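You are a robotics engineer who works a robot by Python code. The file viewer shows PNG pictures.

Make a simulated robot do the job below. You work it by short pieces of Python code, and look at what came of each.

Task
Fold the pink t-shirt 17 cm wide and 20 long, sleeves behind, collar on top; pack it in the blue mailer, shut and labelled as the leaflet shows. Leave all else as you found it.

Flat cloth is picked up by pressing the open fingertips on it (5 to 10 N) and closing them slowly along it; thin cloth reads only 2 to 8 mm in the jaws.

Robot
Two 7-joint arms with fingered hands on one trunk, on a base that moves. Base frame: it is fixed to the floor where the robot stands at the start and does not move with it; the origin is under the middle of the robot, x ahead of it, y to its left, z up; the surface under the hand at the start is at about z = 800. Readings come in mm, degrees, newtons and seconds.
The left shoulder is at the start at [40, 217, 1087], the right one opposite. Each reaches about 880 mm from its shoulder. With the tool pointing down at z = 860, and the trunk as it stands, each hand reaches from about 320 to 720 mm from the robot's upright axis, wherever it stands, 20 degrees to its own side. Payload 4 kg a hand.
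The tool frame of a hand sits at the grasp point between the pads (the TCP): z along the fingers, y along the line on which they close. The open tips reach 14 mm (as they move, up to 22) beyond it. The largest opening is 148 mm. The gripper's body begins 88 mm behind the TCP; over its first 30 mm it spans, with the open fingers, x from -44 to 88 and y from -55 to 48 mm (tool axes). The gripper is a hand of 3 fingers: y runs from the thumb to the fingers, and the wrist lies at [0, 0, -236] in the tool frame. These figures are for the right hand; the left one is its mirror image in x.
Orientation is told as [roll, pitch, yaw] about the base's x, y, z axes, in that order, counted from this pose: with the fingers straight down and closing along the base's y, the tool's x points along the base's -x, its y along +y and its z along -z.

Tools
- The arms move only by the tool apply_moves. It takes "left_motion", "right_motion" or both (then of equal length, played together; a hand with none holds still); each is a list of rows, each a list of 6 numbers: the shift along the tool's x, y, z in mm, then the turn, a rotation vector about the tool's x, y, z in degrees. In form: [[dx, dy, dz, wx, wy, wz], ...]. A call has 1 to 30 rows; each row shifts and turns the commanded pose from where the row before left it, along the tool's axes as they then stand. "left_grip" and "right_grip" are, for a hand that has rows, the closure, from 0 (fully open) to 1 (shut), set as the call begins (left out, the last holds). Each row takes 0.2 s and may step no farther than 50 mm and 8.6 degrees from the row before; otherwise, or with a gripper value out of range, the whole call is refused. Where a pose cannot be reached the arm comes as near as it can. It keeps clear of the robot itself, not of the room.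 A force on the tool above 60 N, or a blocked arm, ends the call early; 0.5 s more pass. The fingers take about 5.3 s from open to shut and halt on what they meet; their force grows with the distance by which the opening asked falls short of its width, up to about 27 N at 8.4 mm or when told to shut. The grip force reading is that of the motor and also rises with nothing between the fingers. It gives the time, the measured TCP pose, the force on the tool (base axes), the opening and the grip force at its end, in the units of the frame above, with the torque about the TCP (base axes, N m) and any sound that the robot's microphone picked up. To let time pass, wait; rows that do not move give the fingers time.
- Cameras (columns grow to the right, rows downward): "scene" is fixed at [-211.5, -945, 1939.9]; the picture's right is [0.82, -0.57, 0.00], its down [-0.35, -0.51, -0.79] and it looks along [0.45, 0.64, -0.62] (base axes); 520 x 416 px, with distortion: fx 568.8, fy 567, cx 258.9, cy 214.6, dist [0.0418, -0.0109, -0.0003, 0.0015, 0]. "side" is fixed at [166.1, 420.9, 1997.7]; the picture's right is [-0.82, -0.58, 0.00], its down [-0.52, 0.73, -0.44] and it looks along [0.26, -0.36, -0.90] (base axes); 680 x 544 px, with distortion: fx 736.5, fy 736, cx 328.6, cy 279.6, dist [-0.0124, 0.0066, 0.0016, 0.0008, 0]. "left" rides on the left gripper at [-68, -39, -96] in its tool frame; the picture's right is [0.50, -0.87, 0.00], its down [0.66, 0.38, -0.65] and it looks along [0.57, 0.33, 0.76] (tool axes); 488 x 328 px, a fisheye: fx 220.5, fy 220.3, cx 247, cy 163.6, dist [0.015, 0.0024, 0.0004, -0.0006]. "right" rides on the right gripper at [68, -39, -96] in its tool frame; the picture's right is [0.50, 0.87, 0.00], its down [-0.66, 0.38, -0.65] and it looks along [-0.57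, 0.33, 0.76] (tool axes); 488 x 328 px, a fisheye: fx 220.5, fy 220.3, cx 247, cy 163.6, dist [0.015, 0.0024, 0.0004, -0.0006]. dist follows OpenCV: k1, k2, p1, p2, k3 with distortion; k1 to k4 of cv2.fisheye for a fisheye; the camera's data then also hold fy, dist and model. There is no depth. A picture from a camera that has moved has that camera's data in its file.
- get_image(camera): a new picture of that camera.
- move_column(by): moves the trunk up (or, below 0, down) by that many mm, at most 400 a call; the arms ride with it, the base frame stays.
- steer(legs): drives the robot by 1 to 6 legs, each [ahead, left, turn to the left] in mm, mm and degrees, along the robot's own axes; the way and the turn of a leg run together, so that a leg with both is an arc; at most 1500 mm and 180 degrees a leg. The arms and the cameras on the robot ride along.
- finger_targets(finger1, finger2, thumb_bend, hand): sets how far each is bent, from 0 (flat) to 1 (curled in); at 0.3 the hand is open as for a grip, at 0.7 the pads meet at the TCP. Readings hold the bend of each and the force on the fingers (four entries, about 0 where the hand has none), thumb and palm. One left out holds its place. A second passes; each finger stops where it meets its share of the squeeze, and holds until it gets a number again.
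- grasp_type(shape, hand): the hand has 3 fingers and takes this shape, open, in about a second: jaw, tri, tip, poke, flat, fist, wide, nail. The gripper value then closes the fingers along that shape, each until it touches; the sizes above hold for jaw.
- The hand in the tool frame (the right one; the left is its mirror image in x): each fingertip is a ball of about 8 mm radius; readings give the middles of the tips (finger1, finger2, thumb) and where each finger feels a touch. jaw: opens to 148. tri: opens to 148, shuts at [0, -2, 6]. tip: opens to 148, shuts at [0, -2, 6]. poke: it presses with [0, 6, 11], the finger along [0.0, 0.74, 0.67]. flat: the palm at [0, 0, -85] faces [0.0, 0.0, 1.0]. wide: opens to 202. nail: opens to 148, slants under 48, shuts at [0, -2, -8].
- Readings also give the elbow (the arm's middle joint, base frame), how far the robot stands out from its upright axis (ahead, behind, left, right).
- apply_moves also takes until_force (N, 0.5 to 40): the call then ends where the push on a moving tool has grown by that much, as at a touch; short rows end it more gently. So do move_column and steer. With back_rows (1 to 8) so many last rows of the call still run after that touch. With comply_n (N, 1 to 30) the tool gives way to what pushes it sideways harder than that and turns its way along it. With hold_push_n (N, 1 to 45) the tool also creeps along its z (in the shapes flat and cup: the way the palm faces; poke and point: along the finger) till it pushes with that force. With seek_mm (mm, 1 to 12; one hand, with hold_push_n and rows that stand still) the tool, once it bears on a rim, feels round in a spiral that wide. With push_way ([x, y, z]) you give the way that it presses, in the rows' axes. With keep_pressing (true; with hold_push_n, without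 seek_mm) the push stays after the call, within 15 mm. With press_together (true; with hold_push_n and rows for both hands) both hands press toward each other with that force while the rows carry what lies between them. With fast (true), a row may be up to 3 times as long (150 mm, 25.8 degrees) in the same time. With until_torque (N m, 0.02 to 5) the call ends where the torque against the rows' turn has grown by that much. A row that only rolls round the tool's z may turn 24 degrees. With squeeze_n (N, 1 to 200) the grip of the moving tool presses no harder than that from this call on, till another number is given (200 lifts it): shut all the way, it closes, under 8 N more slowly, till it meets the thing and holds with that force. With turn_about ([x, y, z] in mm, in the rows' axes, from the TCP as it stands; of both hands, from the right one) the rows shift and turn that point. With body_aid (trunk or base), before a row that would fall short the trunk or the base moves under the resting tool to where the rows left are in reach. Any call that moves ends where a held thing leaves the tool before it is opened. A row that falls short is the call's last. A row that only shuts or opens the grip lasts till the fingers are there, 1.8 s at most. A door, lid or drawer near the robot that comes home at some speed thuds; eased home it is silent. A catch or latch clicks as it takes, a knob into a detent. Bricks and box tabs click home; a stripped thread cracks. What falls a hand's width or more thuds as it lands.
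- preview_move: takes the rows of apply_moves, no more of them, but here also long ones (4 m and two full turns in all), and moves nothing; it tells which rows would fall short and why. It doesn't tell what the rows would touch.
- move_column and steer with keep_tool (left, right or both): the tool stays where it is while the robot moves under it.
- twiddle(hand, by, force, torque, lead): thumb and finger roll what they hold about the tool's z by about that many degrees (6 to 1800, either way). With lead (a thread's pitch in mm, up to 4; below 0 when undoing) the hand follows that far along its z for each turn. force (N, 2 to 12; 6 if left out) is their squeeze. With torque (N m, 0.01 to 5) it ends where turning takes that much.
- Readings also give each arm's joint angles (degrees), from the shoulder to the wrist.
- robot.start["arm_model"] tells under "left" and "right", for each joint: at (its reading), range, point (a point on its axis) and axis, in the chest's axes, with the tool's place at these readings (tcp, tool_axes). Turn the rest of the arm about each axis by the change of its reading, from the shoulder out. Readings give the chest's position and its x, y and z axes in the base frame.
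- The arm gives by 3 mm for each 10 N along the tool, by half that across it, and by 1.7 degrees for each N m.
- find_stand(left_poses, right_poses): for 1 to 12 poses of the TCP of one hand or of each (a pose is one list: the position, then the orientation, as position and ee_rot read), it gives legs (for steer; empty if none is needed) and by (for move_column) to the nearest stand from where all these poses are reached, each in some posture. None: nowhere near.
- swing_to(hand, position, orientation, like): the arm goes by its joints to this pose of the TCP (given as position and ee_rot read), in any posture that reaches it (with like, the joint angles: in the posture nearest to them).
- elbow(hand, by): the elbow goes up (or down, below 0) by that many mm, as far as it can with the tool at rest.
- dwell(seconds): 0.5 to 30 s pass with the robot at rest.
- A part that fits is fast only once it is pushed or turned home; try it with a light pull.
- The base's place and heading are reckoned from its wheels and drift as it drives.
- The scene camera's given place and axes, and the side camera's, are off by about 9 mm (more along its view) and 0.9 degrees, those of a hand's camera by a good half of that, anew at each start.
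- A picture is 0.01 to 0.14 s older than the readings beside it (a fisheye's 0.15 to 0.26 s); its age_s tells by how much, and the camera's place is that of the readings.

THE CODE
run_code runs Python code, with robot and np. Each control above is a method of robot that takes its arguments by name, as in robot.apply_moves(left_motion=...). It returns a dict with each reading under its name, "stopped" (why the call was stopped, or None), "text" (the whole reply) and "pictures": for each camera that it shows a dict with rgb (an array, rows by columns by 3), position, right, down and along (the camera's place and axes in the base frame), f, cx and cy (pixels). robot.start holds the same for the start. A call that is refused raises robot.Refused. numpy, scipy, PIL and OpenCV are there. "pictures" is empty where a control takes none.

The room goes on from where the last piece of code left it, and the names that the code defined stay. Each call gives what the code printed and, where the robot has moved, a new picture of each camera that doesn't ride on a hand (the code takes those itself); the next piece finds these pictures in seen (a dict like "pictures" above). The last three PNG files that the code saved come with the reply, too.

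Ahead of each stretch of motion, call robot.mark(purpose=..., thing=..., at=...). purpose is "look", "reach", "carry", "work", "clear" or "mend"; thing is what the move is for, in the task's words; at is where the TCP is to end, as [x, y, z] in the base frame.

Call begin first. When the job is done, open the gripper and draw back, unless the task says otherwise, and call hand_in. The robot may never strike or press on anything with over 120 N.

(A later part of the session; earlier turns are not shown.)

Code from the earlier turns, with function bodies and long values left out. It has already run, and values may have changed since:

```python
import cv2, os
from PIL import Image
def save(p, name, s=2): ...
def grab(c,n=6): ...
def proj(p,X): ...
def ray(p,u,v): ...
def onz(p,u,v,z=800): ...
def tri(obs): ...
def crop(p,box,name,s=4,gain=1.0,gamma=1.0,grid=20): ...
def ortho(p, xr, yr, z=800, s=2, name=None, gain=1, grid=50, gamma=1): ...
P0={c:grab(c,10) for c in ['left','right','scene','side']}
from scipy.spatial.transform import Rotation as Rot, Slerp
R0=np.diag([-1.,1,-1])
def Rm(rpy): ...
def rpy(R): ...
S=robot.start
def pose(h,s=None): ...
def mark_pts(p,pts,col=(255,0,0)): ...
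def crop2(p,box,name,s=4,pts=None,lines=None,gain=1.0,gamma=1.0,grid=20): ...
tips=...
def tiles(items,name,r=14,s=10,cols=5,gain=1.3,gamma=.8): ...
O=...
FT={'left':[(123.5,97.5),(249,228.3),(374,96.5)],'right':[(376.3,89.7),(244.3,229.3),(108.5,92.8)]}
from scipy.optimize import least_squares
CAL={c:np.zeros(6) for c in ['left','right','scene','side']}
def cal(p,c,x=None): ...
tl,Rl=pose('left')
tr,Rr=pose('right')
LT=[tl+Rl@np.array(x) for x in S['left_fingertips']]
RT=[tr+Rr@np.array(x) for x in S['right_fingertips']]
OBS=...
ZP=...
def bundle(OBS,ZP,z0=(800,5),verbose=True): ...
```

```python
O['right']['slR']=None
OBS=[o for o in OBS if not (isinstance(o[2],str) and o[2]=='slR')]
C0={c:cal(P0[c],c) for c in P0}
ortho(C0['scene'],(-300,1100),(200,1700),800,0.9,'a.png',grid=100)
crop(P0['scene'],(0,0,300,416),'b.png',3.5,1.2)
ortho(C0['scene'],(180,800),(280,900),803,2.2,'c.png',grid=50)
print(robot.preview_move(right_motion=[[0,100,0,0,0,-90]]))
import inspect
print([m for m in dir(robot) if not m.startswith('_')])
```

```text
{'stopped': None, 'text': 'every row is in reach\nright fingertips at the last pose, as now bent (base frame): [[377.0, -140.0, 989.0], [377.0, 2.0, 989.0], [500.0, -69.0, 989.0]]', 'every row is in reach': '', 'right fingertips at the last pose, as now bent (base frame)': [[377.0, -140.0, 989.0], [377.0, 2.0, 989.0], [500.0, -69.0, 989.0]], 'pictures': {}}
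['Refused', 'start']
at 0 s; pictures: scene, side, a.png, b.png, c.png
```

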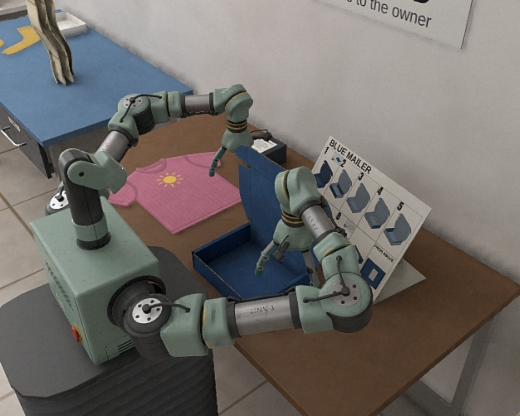

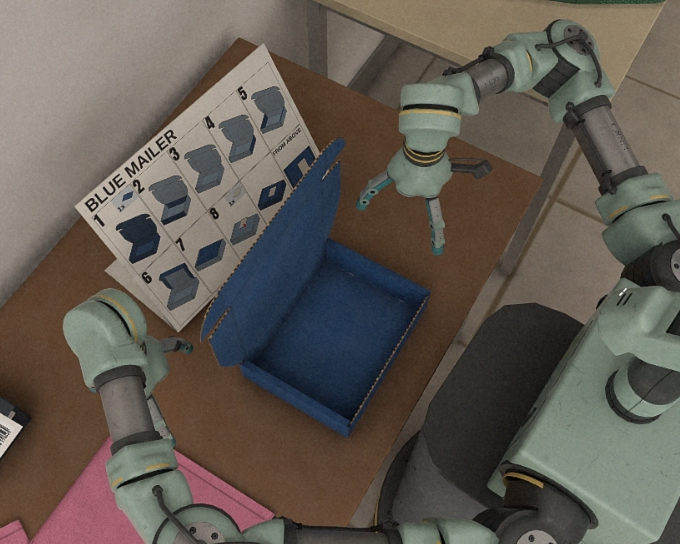

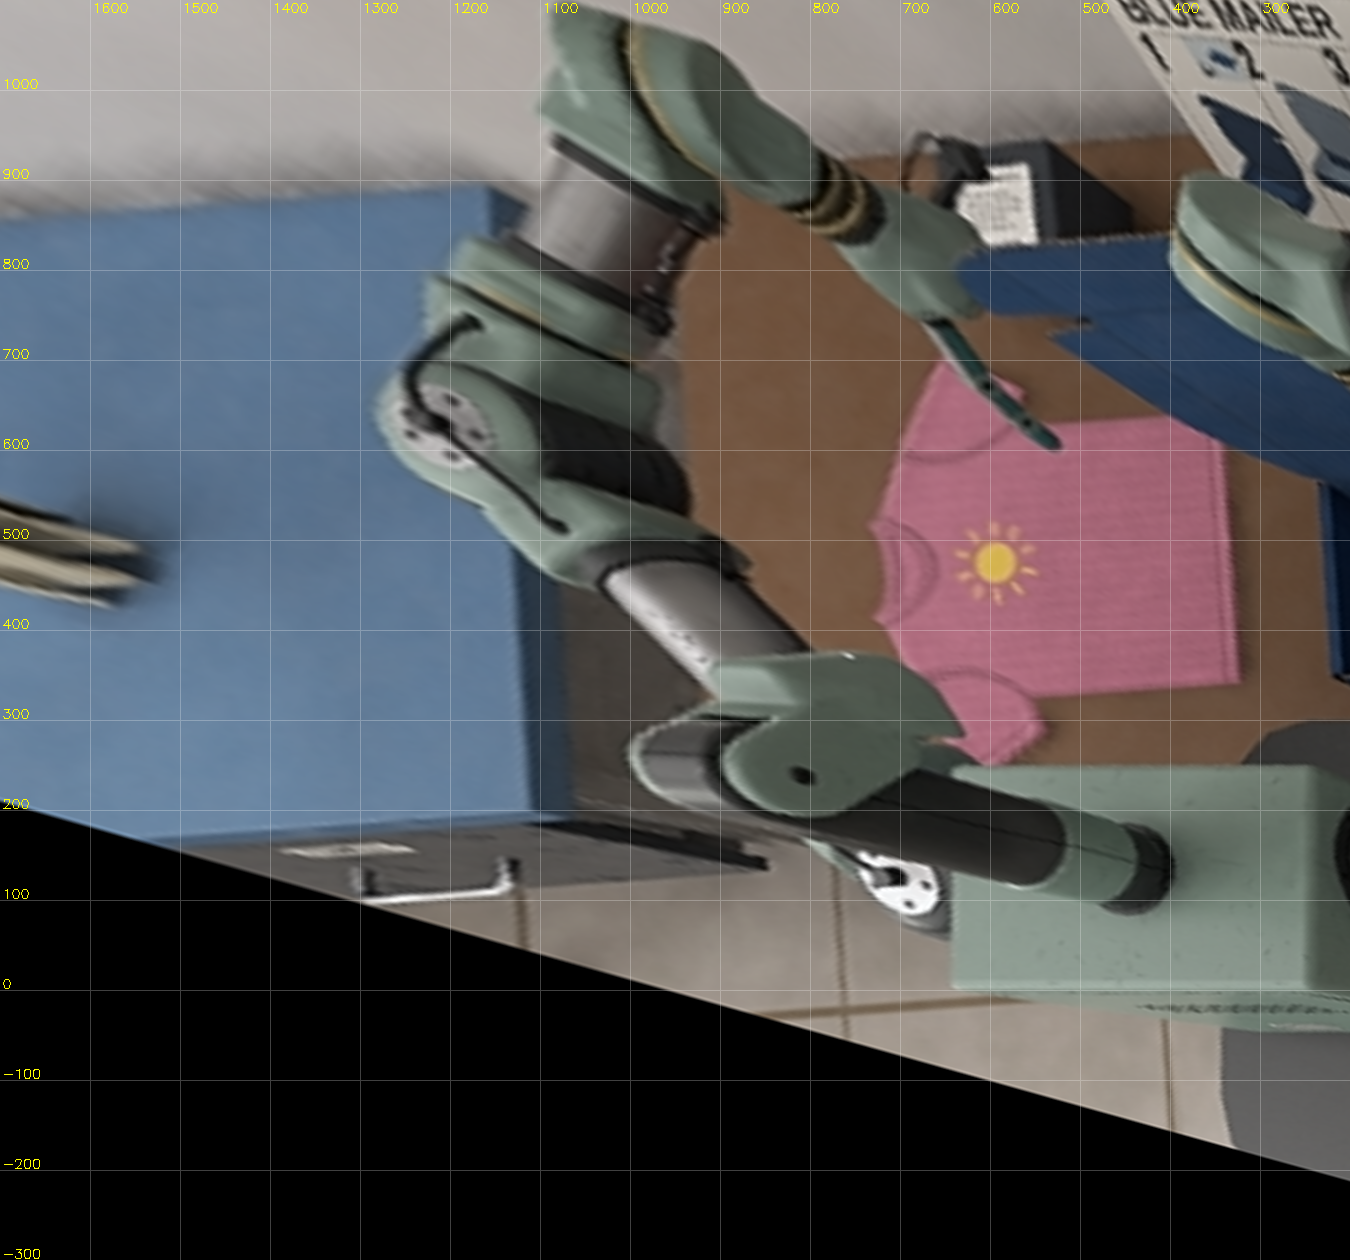

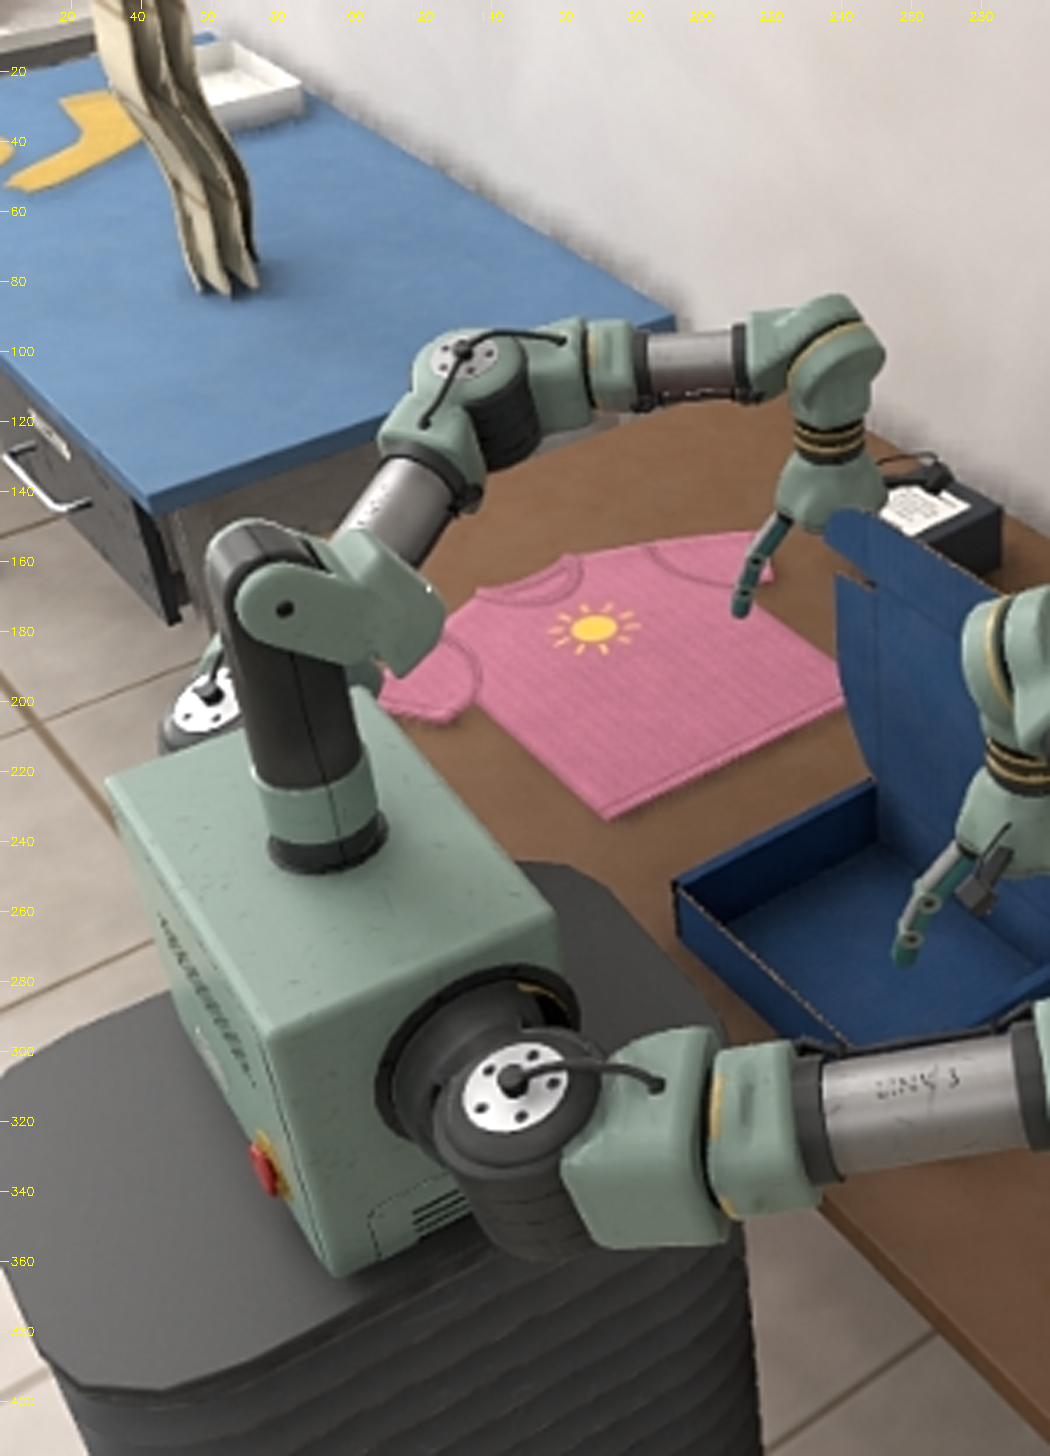

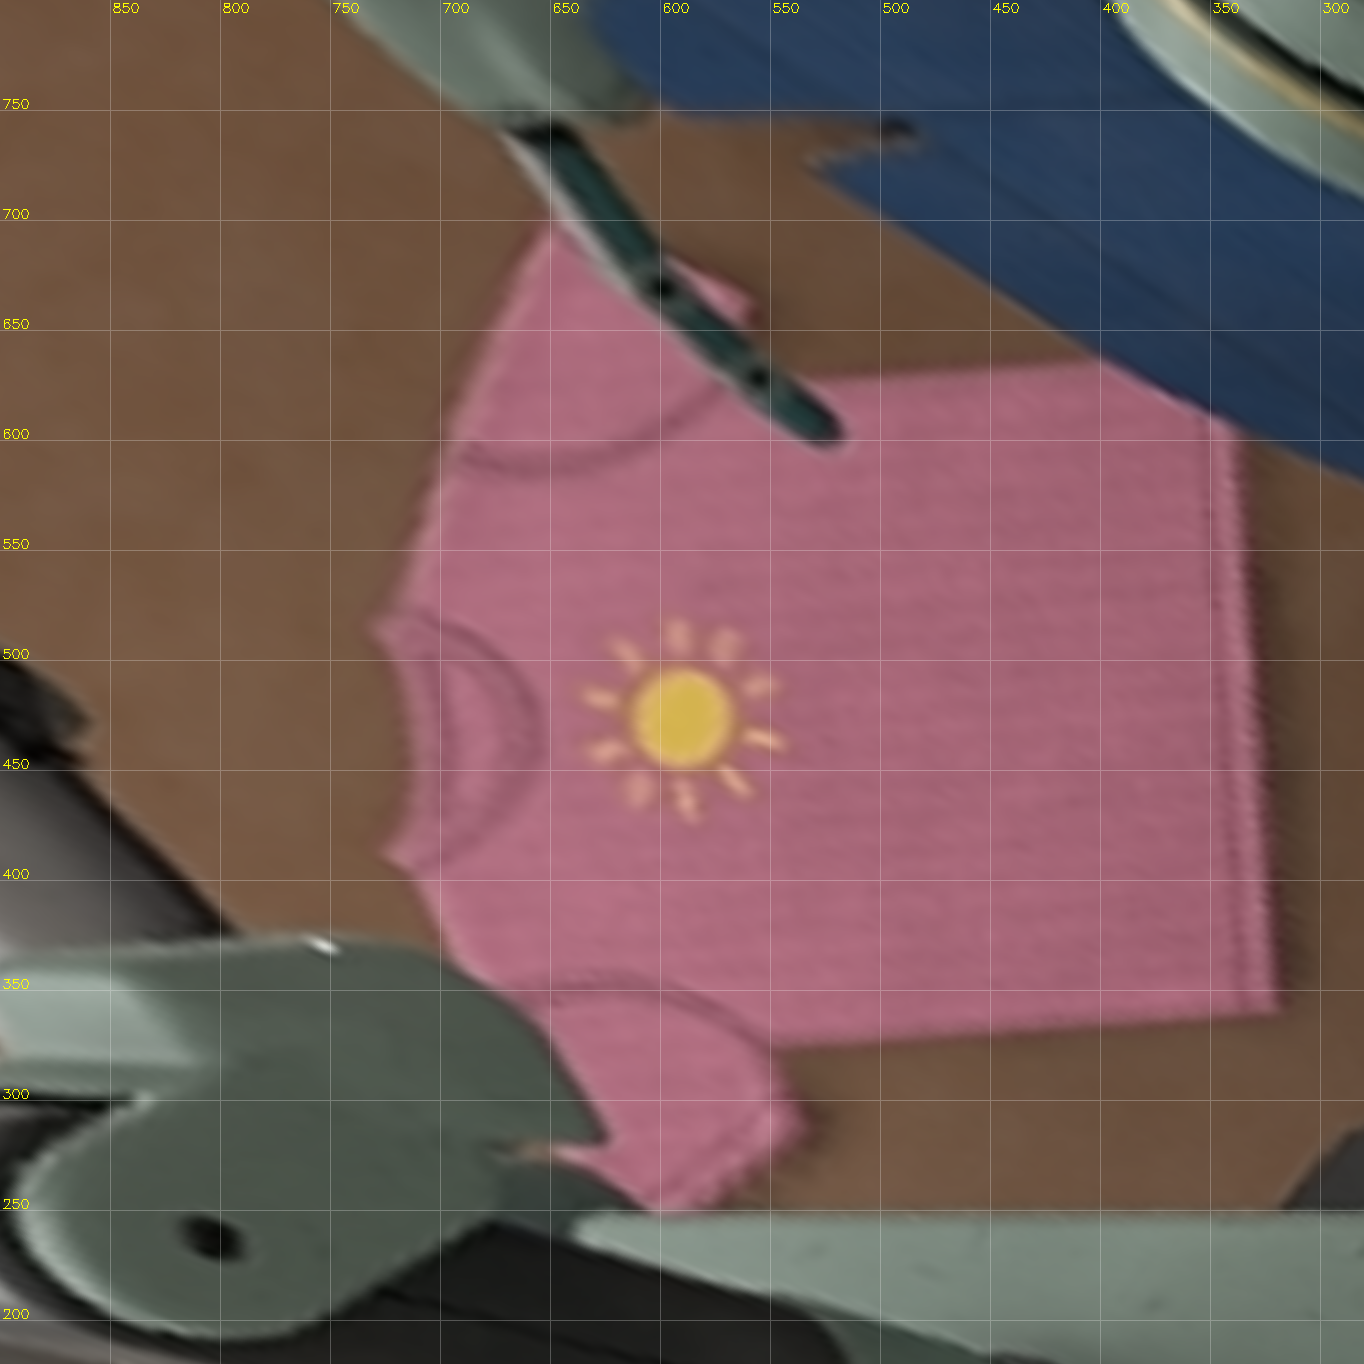

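```python
LOG=[]
def upd(r,show=True):
    global S
    S=r;LOG.append({k:v for k,v in r.items() if k not in('pictures','text')})
    if show:
        print('t',r.get('t'),'stopped',r['stopped'],'base',r.get('robot x, y, heading'),'chest z',r['chest position'][2])
        for h in['left','right']:
            print(' ',h,r[h+'_position'],r[h+'_ee_rot'],'F',r[h+'_ft_force'],'gap',r[h+'_finger_gap'],'gf',r[h+'_grasp_force'],'elb',r[h+'_elbow'],'q',r[h+'_joint angles'])
        known=set(robot.start.keys())
        for k in r:
            if k not in known and k!='pictures': print('  *',k,r[k])
    return r
def leg_to(x,y,hd):
    x0,y0,h0=S['robot x, y, heading'];th=hd-h0;a=np.radians(h0+th/2)
    d=np.array([x-x0,y-y0]);return [float(d@[np.cos(a),np.sin(a)]),float(d@[-np.sin(a),np.cos(a)]),float(th)]
ang=np.radians(3.85);V=np.array([np.cos(ang),np.sin(ang),0]);U=np.array([-np.sin(ang),np.cos(ang),0]);Z=np.array([0,0,1.])
H0=np.array([491.5,331,0])
def sh(v,u,z): return H0+v*V+u*U+z*Z
robot.mark(purpose='reach',thing='pink t-shirt',at=sh(-85,35,820).tolist())
r=upd(robot.steer(legs=[leg_to(-50,555,3.85)]))
print(r['text'])
P1={c:cal(grab(c,6),c) for c in ['left','right','scene','side']}
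ortho(P1['left'],(180,800),(250,950),803,1.8,'a.png')
ortho(P1['right'],(180,800),(100,800),803,1.8,'b.png')
```

```text
t 3.7 stopped None base [-57.2, 549.1, 4.8] chest z 1086.4
  left [492.6, 894.6, 958.3] [-0.1, 0.1, 4.6] F [0.5, 0.3, 0.8] gap 148.0 gf 0.0 elb [233.0, 1005.0, 1173.0] q [108.0, 40.3, -101.6, 75.7, -114.8, 114.5, -93.5]
  right [375.9, 416.5, 994.3] [0.0, 0.1, 4.8] F [-0.1, 0.3, 0.3] gap 148.0 gf 0.1 elb [313.0, 154.0, 1153.0] q [101.2, 39.2, -76.2, 114.8, -121.7, 132.5, 120.2]
t: 3.7
left_position: [492.6, 894.6, 958.3]
left_ee_rot: [-0.1, 0.1, 4.6]
left_ft_force: [0.5, 0.3, 0.8]
left_torque: [-0.04, 0.06, -0.01]
left_finger_gap: 148.0
left_grasp_force: 0.0
left_shape: jaw
left_bend: [0.3, 0.3, 0.3]
left_finger forces: [0.1, 0.1, 0.1, 0.1, 0.0, 0.0]
left_fingertips: [[-70.8, 40.8, 5.9], [71.0, 41.0, 6.3], [0.2, -81.8, 6.2]]
left_joint angles: [108.0, 40.3, -101.6, 75.7, -114.8, 114.5, -93.5]
left_elbow: [233.0, 1005.0, 1173.0]
right_position: [375.9, 416.5, 994.3]
right_ee_rot: [0.0, 0.1, 4.8]
right_ft_force: [-0.1, 0.3, 0.3]
right_torque: [-0.05, -0.04, -0.03]
right_finger_gap: 148.0
right_grasp_force: 0.1
right_shape: jaw
right_bend: [0.3, 0.3, 0.3]
right_finger forces: [0.2, 0.0, 0.0, 0.0, 0.0, 0.1]
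right_fingertips: [[71.2, 41.5, 6.1], [-70.5, 40.6, 5.6], [-0.4, -82.2, 5.5]]
right_joint angles: [101.2, 39.2, -76.2, 114.8, -121.7, 132.5, 120.2]
right_elbow: [313.0, 154.0, 1153.0]
trunk travel left (down, up): [-257.0, 249.0]
robot x, y, heading: [-57.2, 549.1, 4.8]
stands out: [670.0, 280.0, 500.0, 490.0]
chest position: [-50.4, 550.8, 1086.4]
chest axes: [[0.9965, 0.0832, -0.0047], [-0.0832, 0.9965, -0.0009], [0.0046, 0.0013, 1.0]]
at 4 s; pictures: scene, side, a.png, b.png
```

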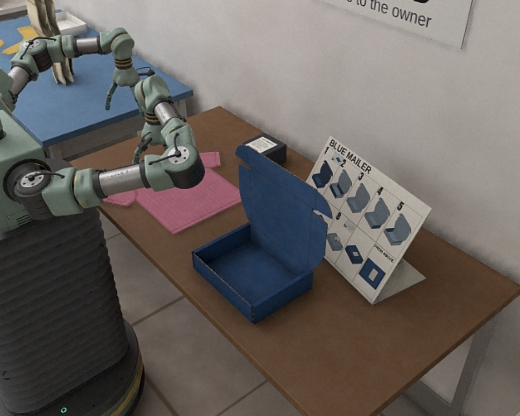

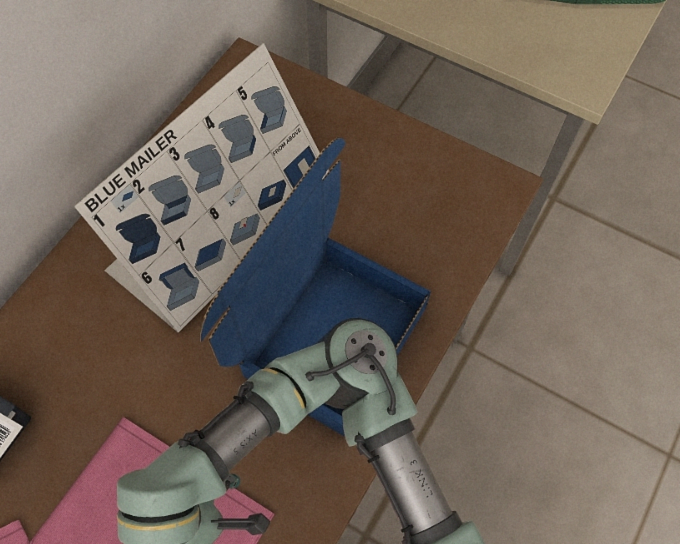

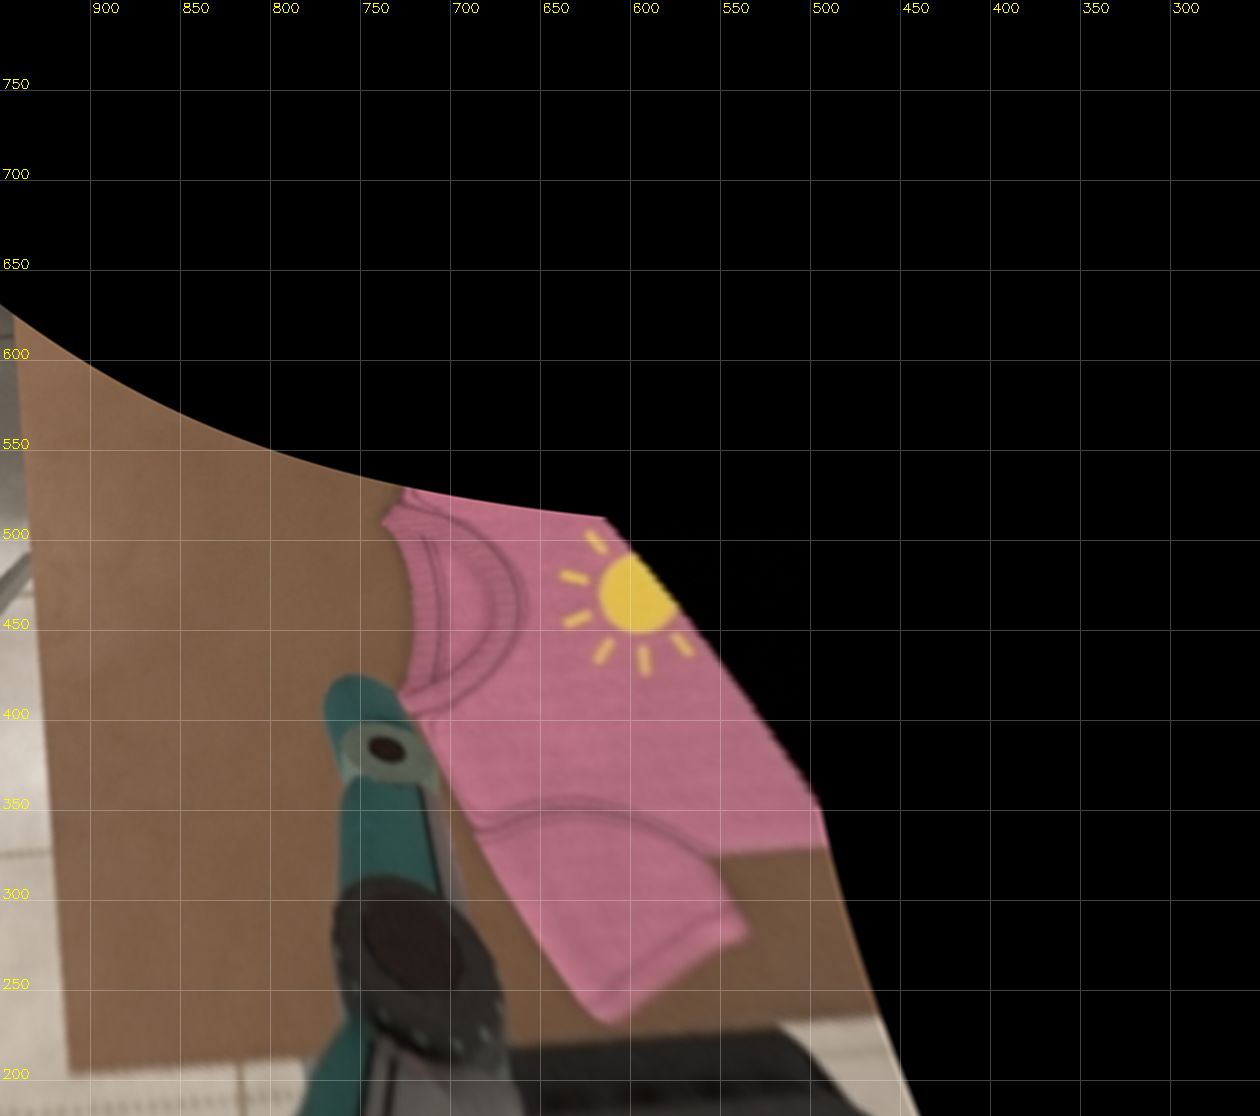

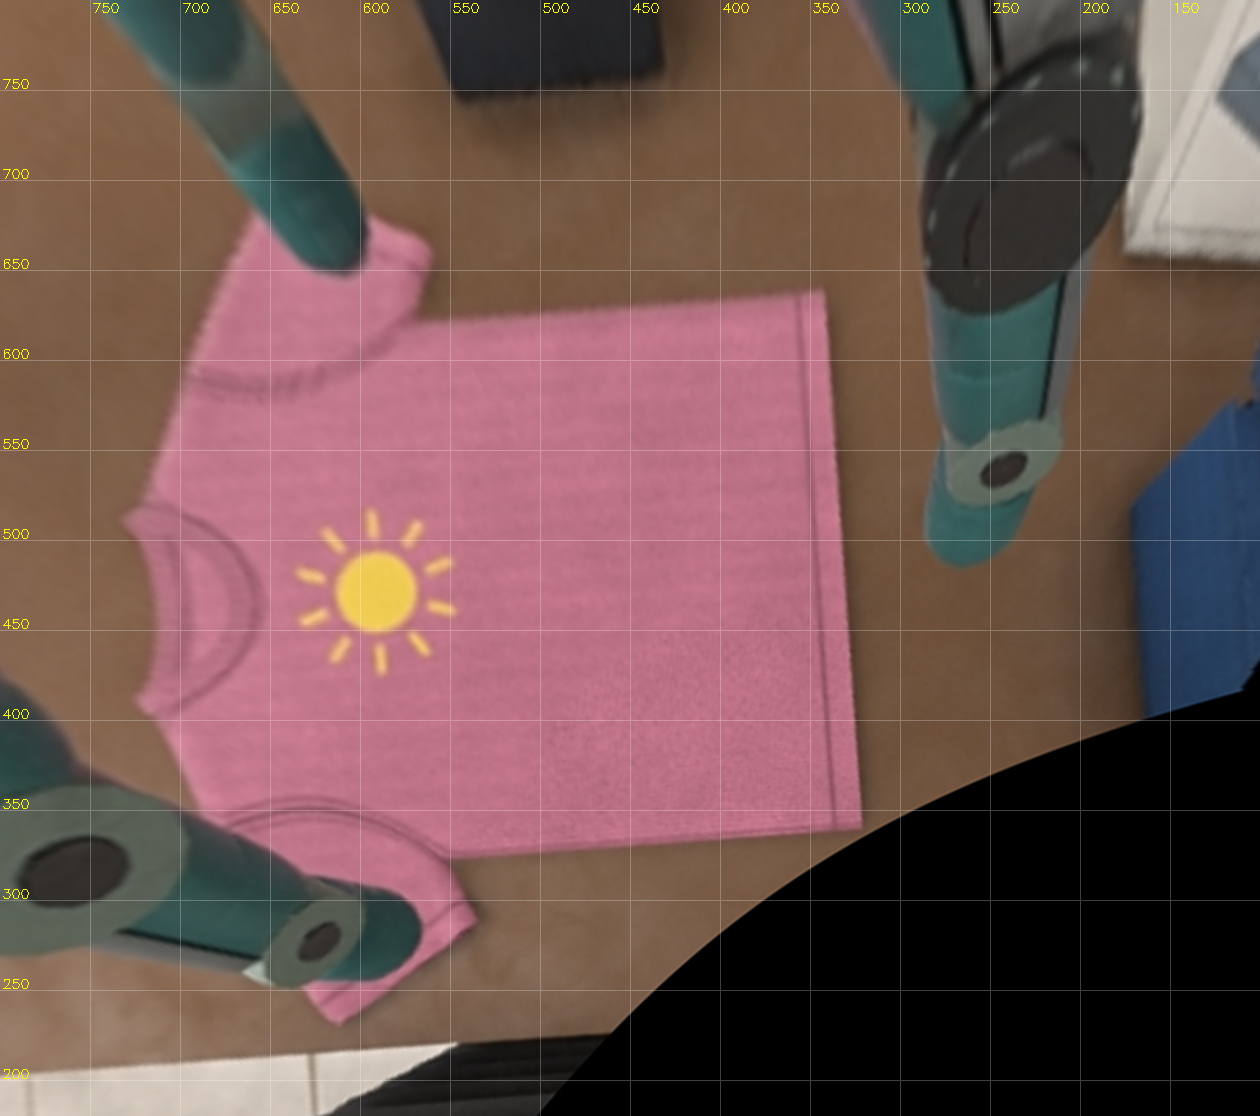

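```python
ang=np.radians(4.15);V=np.array([np.cos(ang),np.sin(ang),0]);U=np.array([-np.sin(ang),np.cos(ang),0]);H0=np.array([489.3,331.8,0])
from scipy.interpolate import CubicSpline, PchipInterpolator
def rows_from(p0,R0_,poses):
    out=[];p,R=np.array(p0,float),R0_
    for q,Q in poses:
        out.append([float(x) for x in list(R.T@(np.array(q)-p))+list(Rot.from_matrix(R.T@Q).as_rotvec(degrees=True))]);p,R=np.array(q,float),Q
    return out
def path(start,wps,n,ease=True,ts=None,smooth=True):
    Ps=np.array([start[0]]+[w[0] for w in wps],float);Rs=[start[1]]+[w[1] for w in wps]
    if ts is None:
        d=[max(np.linalg.norm(Ps[i+1]-Ps[i]),4*np.degrees(Rot.from_matrix(Rs[i].T@Rs[i+1]).magnitude()),1e-3) for i in range(len(wps))]
        ts=np.r_[0,np.cumsum(d)]/sum(d)
    s=np.arange(1,n+1)/n
    if ease: s=0.45*s+0.55*(0.5-0.5*np.cos(np.pi*s))
    s=np.clip(s,0,1);ts=np.array(ts,float);ts[-1]=1
    f=PchipInterpolator(ts,Ps) if smooth and len(wps)>1 else (lambda s:np.stack([np.interp(s,ts,Ps[:,k]) for k in range(3)],1))
    return list(zip(f(s),Slerp(ts,Rot.from_matrix(Rs))(s).as_matrix()))
def plan(L=None,R=None,n=None,ease=True,ts=None,smooth=True,step=40,rstep=8.2,starts=None):
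    hs={h:w for h,w in(('left',L),('right',R)) if w}
    st={h:(starts or {}).get(h) or pose(h) for h in hs}
    for m in ([n] if n else range(1,120)):
        rows={h:rows_from(*st[h],path(st[h],w,m,ease,ts,smooth)) for h,w in hs.items()}
        A=np.array([r for h in rows for r in rows[h]])
        if n or (np.linalg.norm(A[:,:3],axis=1).max()<=step and np.linalg.norm(A[:,3:],axis=1).max()<=rstep): break
    return rows
def prev(rows):
    n=len(next(iter(rows.values())))
    if n>30:
        k=int(np.ceil(n/30));out={}
        for h in rows:
            p,R=np.zeros(3),np.eye(3);ps=[]
            for i,r in enumerate(rows[h]):
                p=p+R@r[:3];R=R@Rot.from_rotvec(r[3:],degrees=True).as_matrix()
                if i%k==k-1 or i==n-1: ps.append((p,R))
            out[h]=rows_from(np.zeros(3),np.eye(3),ps)
        rows=out
    t=robot.preview_move(**{h+'_motion':rows[h] for h in rows})['text'];return t
def run(rows,lg=None,rg=None,show=True,**kw):
    n=len(next(iter(rows.values())))
    for i in range(0,n,30):
        a={h+'_motion':rows[h][i:i+30] for h in rows}
        if i==0:
            if lg is not None:a['left_grip']=lg
            if rg is not None:a['right_grip']=rg
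        r=upd(robot.apply_moves(**a,**kw),show and i+30>=n)
        if r['stopped']:
            print('STOP',r['stopped']);break
    return r
def go(L=None,R=None,lg=None,rg=None,n=None,ease=True,ts=None,smooth=True,step=40,rstep=8.2,check=True,show=True,starts=None,**kw):
    rows=plan(L,R,n,ease,ts,smooth,step,rstep,starts)
    if check:
        t=prev(rows)
        if 'every row is in reach' not in t: print(t);raise Exception('not in reach')
    return run(rows,lg,rg,show,**kw)
def still(hs,n): return {h:[[0,0,0,0,0,0]]*n for h in hs}
Rg=Rm([0,0,94.15])
robot.mark(purpose='reach',thing='pink t-shirt',at=sh(-85,36,825).tolist())
r=go(L=[(sh(-80,370,880),Rm([0,0,80])),(sh(-85,338,838),Rg)],R=[(sh(-88,42,880),Rm([0,0,80])),(sh(-85,36,838),Rg)],lg=.66,rg=.66,n=17)
print(S['left_fingertips'],S['right_fingertips'],S['left_bend'])
def snap(cams=('left','right'),n=4): return {c:cal(grab(c,n),c) for c in cams}
def pair(Pp,name='a.png',s=1.6,gain=1.0,gamma=1.0):
    ims=[cv2.resize(np.clip(255*np.clip(Pp[c]['rgbf']*gain/255,0,1)**gamma,0,255).astype(np.uint8),None,fx=s,fy=s,interpolation=cv2.INTER_CUBIC) for c in('left','right') if c in Pp]
    Image.fromarray(np.hstack(ims)).save(name)
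P2=snap();pair(P2)
```

```text
t 8.3 stopped None base [-57.3, 549.1, 4.8] chest z 1087.6
  left [379.6, 662.2, 838.6] [-0.1, -0.2, 94.1] F [0.2, 0.2, 0.6] gap 49.6 gf 0.2 elb [294.0, 928.0, 1048.0] q [82.5, 25.7, -82.2, 110.6, -135.6, 119.3, 43.0]
  right [401.4, 360.5, 839.4] [0.2, -0.1, 94.2] F [0.3, 0.7, 0.1] gap 50.0 gf 0.0 elb [286.0, 105.0, 1095.0] q [91.9, 48.8, -94.7, 116.7, -123.2, 104.6, 35.6]
  * left joints allow a turn about the tool's z of [230.0, -150.0]
  * right joints allow a turn about the tool's z of [170.0, -210.0]
[[-27.5, 16.0, 6.1], [27.9, 16.9, 6.5], [0.3, -32.5, 5.7]] [[27.3, 16.2, 6.5], [-28.4, 15.9, 6.5], [-0.1, -33.4, 6.4]] [0.57, 0.57, 0.56]
at 8 s; pictures: scene, side, a.png
```

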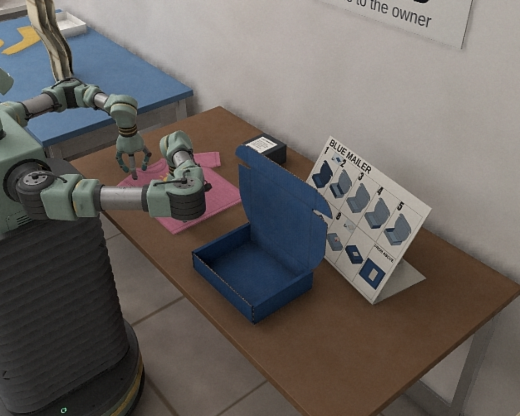

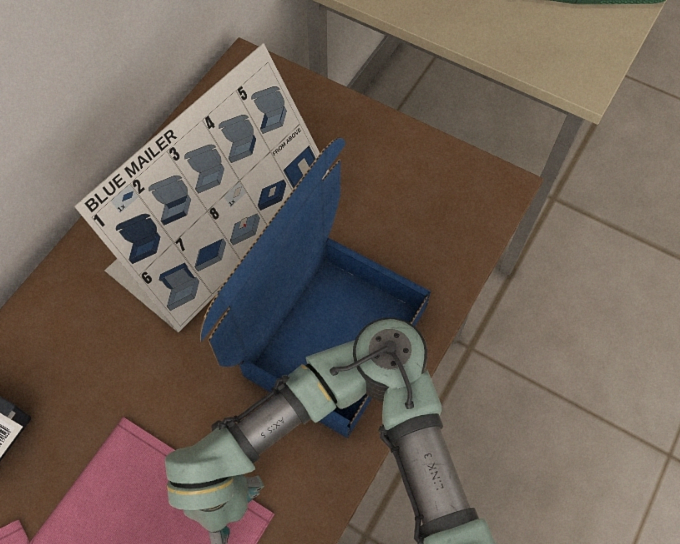

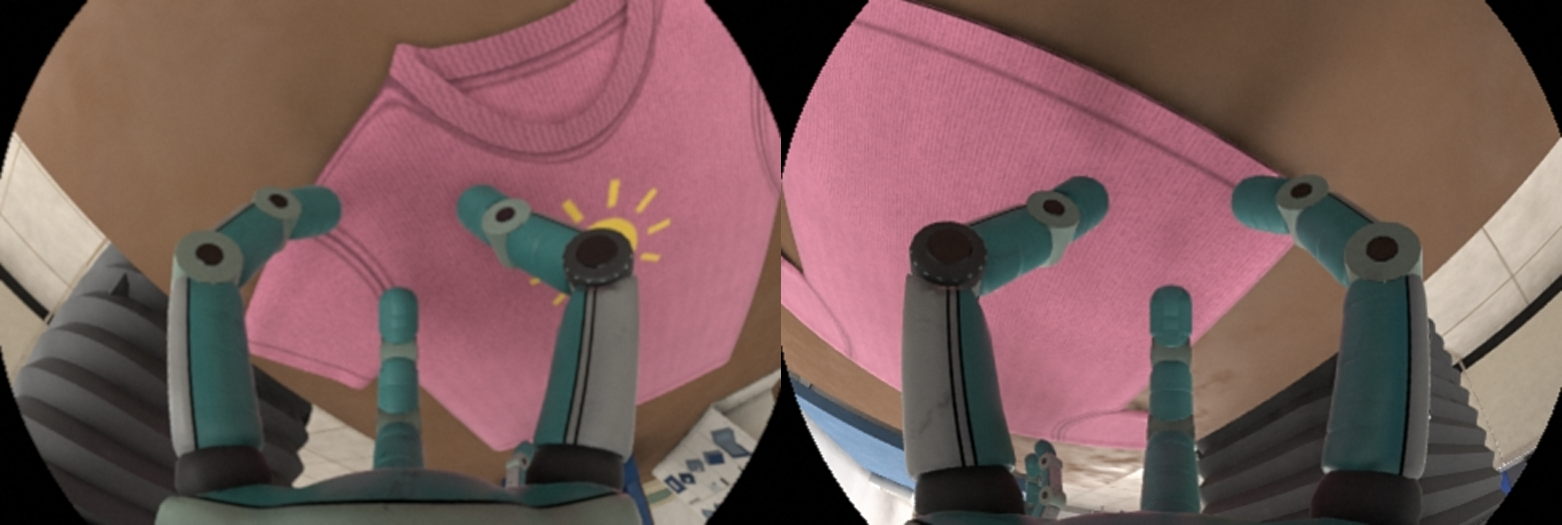

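```python
r=go(L=[(sh(-85,338,821),Rg)],R=[(sh(-85,36,821),Rg)],n=3)
r=run(still(['left','right'],4),hold_push_n=7)
print(S['left_finger forces'],S['right_finger forces'])
r=run(still(['left','right'],12),lg=1,rg=1,hold_push_n=7)
print(S['left_fingertips'],S['right_fingertips'],S['left_finger forces'],S['right_finger forces'])
P2=snap();pair(P2)
```

```text
t 9.4 stopped None base [-57.3, 549.1, 4.8] chest z 1087.6
  left [379.6, 662.6, 821.1] [0.2, 0.2, 94.1] F [0.2, 0.6, 0.7] gap 49.6 gf 0.0 elb [292.0, 929.0, 1035.0] q [80.5, 26.0, -82.8, 110.2, -136.6, 117.5, 43.2]
  right [401.9, 362.2, 821.3] [-0.1, 0.2, 94.2] F [0.4, -0.1, -0.1] gap 50.0 gf 0.0 elb [288.0, 107.0, 1085.0] q [89.8, 48.3, -95.3, 116.7, -125.1, 102.9, 36.9]
  * left joints allow a turn about the tool's z of [230.0, -150.0]
  * right joints allow a turn about the tool's z of [160.0, -220.0]
t 10.8 stopped None base [-57.3, 549.1, 4.8] chest z 1087.7
  left [379.7, 662.2, 816.2] [0.1, 0.3, 94.1] F [0.9, 1.4, 9.0] gap 50.7 gf 0.1 elb [291.0, 929.0, 1032.0] q [79.8, 25.9, -83.1, 109.8, -137.0, 116.8, 43.3]
  right [402.4, 362.2, 815.9] [-0.3, 0.1, 94.2] F [0.1, -0.4, 8.3] gap 51.4 gf 0.1 elb [288.0, 107.0, 1081.0] q [89.0, 48.2, -95.4, 116.2, -125.6, 102.2, 36.9]
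  * left_mean force [0.68, 0.76, 3.57]
  * right_mean force [0.06, 0.13, 3.95]
  * left joints allow a turn about the tool's z of [230.0, -150.0]
  * right joints allow a turn about the tool's z of [160.0, -220.0]
[0.1, 0.1, 0.0, 0.1, 0.1, 0.1] [0.1, 0.1, 0.1, 0.0, 0.1, 0.0]
t 16.0 stopped None base [-57.3, 549.1, 4.8] chest z 1087.6
  left [380.2, 662.2, 815.8] [0.1, 0.3, 94.0] F [1.5, -2.1, 6.9] gap 7.8 gf 27.0 elb [291.0, 929.0, 1032.0] q [79.9, 25.9, -83.1, 109.9, -137.0, 116.8, 43.2]
  right [403.0, 362.8, 816.1] [-0.5, 0.1, 94.3] F [1.0, 3.6, 7.0] gap 5.9 gf 27.2 elb [288.0, 107.0, 1081.0] q [89.0, 48.3, -95.3, 116.4, -125.7, 102.1, 37.1]
  * left_mean force [1.47, -2.1, 6.7]
  * right_mean force [1.04, 3.52, 6.42]
  * left joints allow a turn about the tool's z of [230.0, -150.0]
  * right joints allow a turn about the tool's z of [160.0, -220.0]
[[-6.0, 9.0, 6.0], [9.6, 6.1, 0.7], [-0.4, -5.6, 4.8]] [[7.9, 7.4, 4.7], [-10.7, 5.4, 2.6], [0.5, -6.7, 6.4]] [0.0, 0.0, 0.1, 0.0, 0.1, 0.1] [0.0, 0.1, 0.0, 0.0, 0.0, 0.1]
at 16 s; pictures: scene, side, a.png
```

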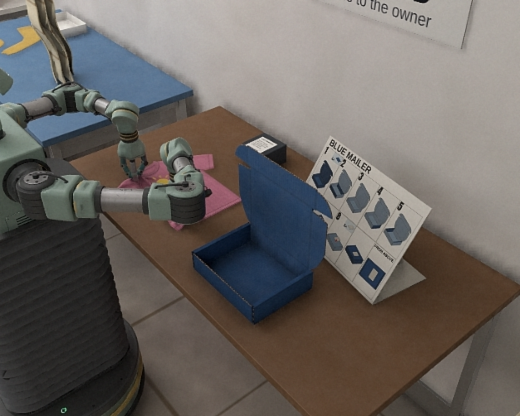

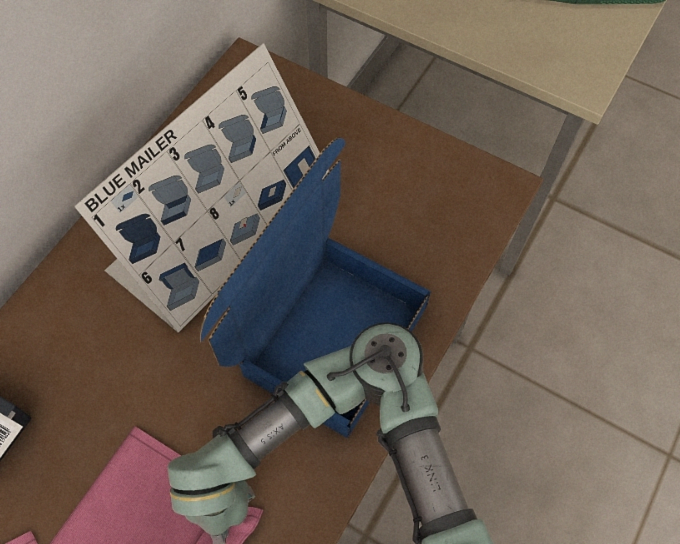

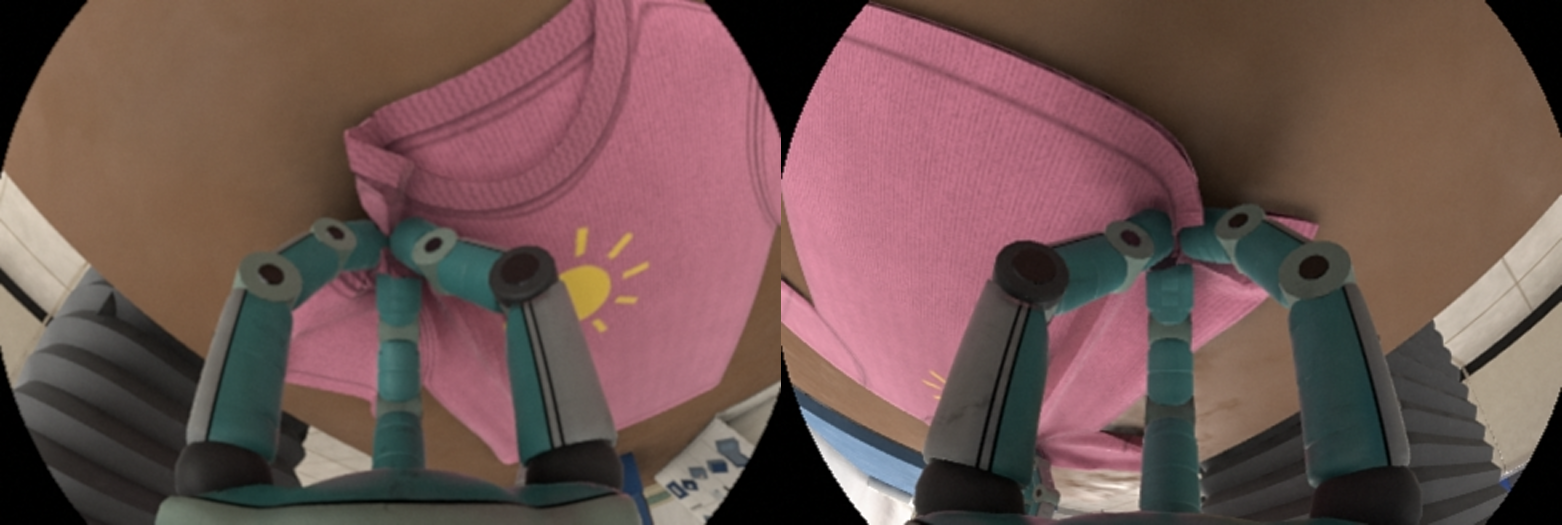

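```python
def vu(p): d=np.array(p)-H0; return np.array([d@V,d@U,p[2]]).round(1)
L=[(sh(-90,340,880),Rg),(sh(-140,375,1030),Rg),(sh(-210,403,1145),Rg)]
R=[(sh(-90,44,880),Rg),(sh(-140,79,1030),Rg),(sh(-210,107,1145),Rg)]
rows=plan(L,R,step=28);print(len(rows['left']),prev(rows))
robot.mark(purpose='work',thing='pink t-shirt',at=R[-1][0].tolist())
r=go(L,R,step=28)
P2=snap();pair(P2)
```

```text
18 every row is in reach
left fingertips at the last pose, as now bent (base frame): [[240.0, 723.0, 1135.0], [244.0, 707.0, 1141.0], [255.0, 718.0, 1136.0]]
right fingertips at the last pose, as now bent (base frame): [[266.0, 414.0, 1137.0], [266.0, 433.0, 1140.0], [279.0, 423.0, 1136.0]]
t 20.1 stopped None base [-57.3, 549.1, 4.8] chest z 1087.2
  left [249.5, 718.3, 1141.4] [-0.1, -0.1, 94.4] F [0.3, -1.0, 0.9] gap 7.4 gf 27.0 elb [219.0, 969.0, 1261.0] q [120.9, 33.7, -68.2, 114.4, -105.0, 144.1, 36.5]
  right [272.9, 423.7, 1142.5] [0.2, -0.2, 94.2] F [0.2, 2.1, -0.7] gap 5.5 gf 26.7 elb [260.0, 162.0, 1281.0] q [127.2, 36.9, -76.7, 114.6, -96.8, 135.4, 38.1]
  * left joints allow a turn about the tool's z of [210.0, -140.0]
  * right joints allow a turn about the tool's z of [140.0, -210.0]
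at 21 s; pictures: scene, side, a.png
```

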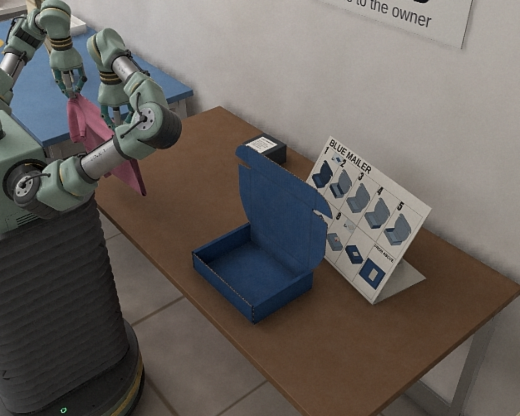

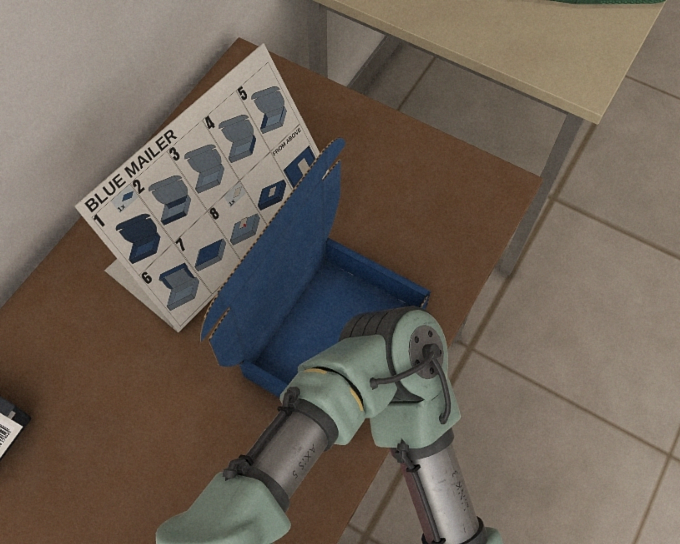

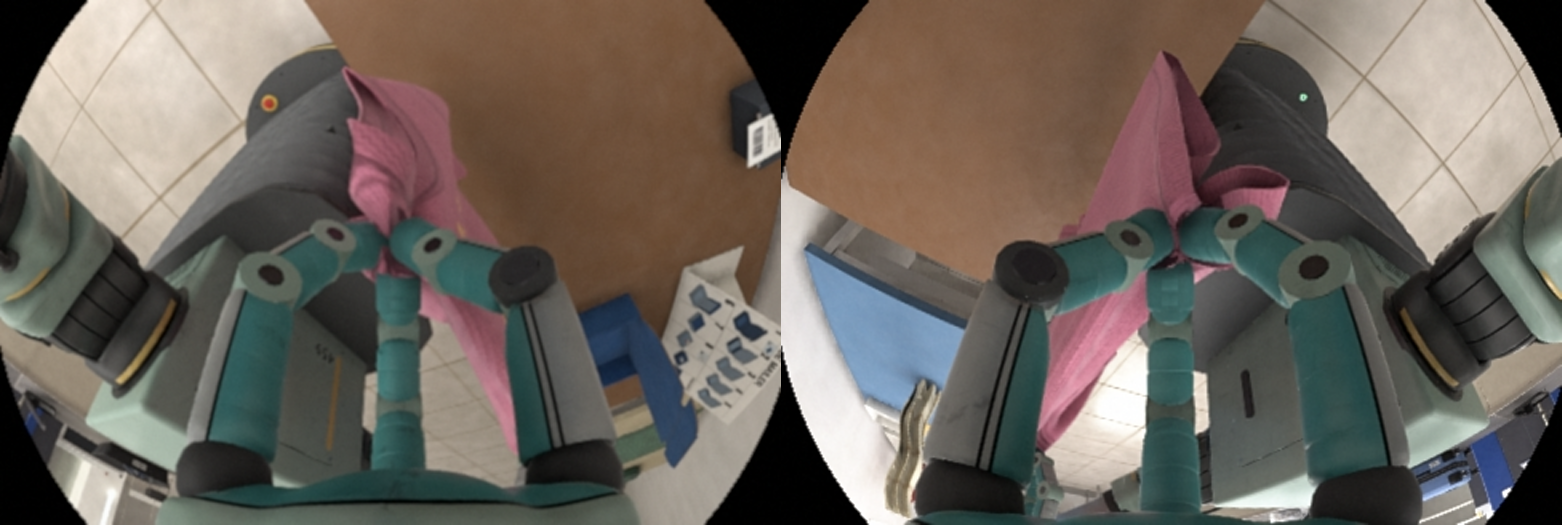

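```python
crop(cal(grab('scene',5),'scene'),(30,60,200,230),'b.png',6,1.2)
wp=[(-150,1105),(-60,1015),(20,935)]
L=[(sh(v,403,z),Rg) for v,z in wp];R=[(sh(v,107,z),Rg) for v,z in wp]
robot.mark(purpose='work',thing='pink t-shirt',at=sh(115,107,822).tolist())
r=go(L,R,step=22)
P2=snap();pair(P2)
```

```text
t 25.6 stopped None base [-57.3, 549.1, 4.8] chest z 1087.2
  left [480.1, 734.7, 934.7] [0.2, -0.1, 93.9] F [0.3, -1.9, 1.0] gap 7.4 gf 27.3 elb [287.0, 938.0, 1140.0] q [98.8, 27.6, -88.4, 85.4, -122.8, 118.5, 17.4]
  right [501.6, 437.7, 934.4] [0.0, 0.1, 93.7] F [-0.1, 2.7, 0.2] gap 5.5 gf 27.5 elb [338.0, 207.0, 1158.0] q [102.7, 30.1, -94.9, 87.2, -116.1, 112.3, 21.2]
  * left joints allow a turn about the tool's z of [190.0, -180.0]
  * right joints allow a turn about the tool's z of [180.0, -190.0]
at 26 s; pictures: scene, side, b.png, a.png
```

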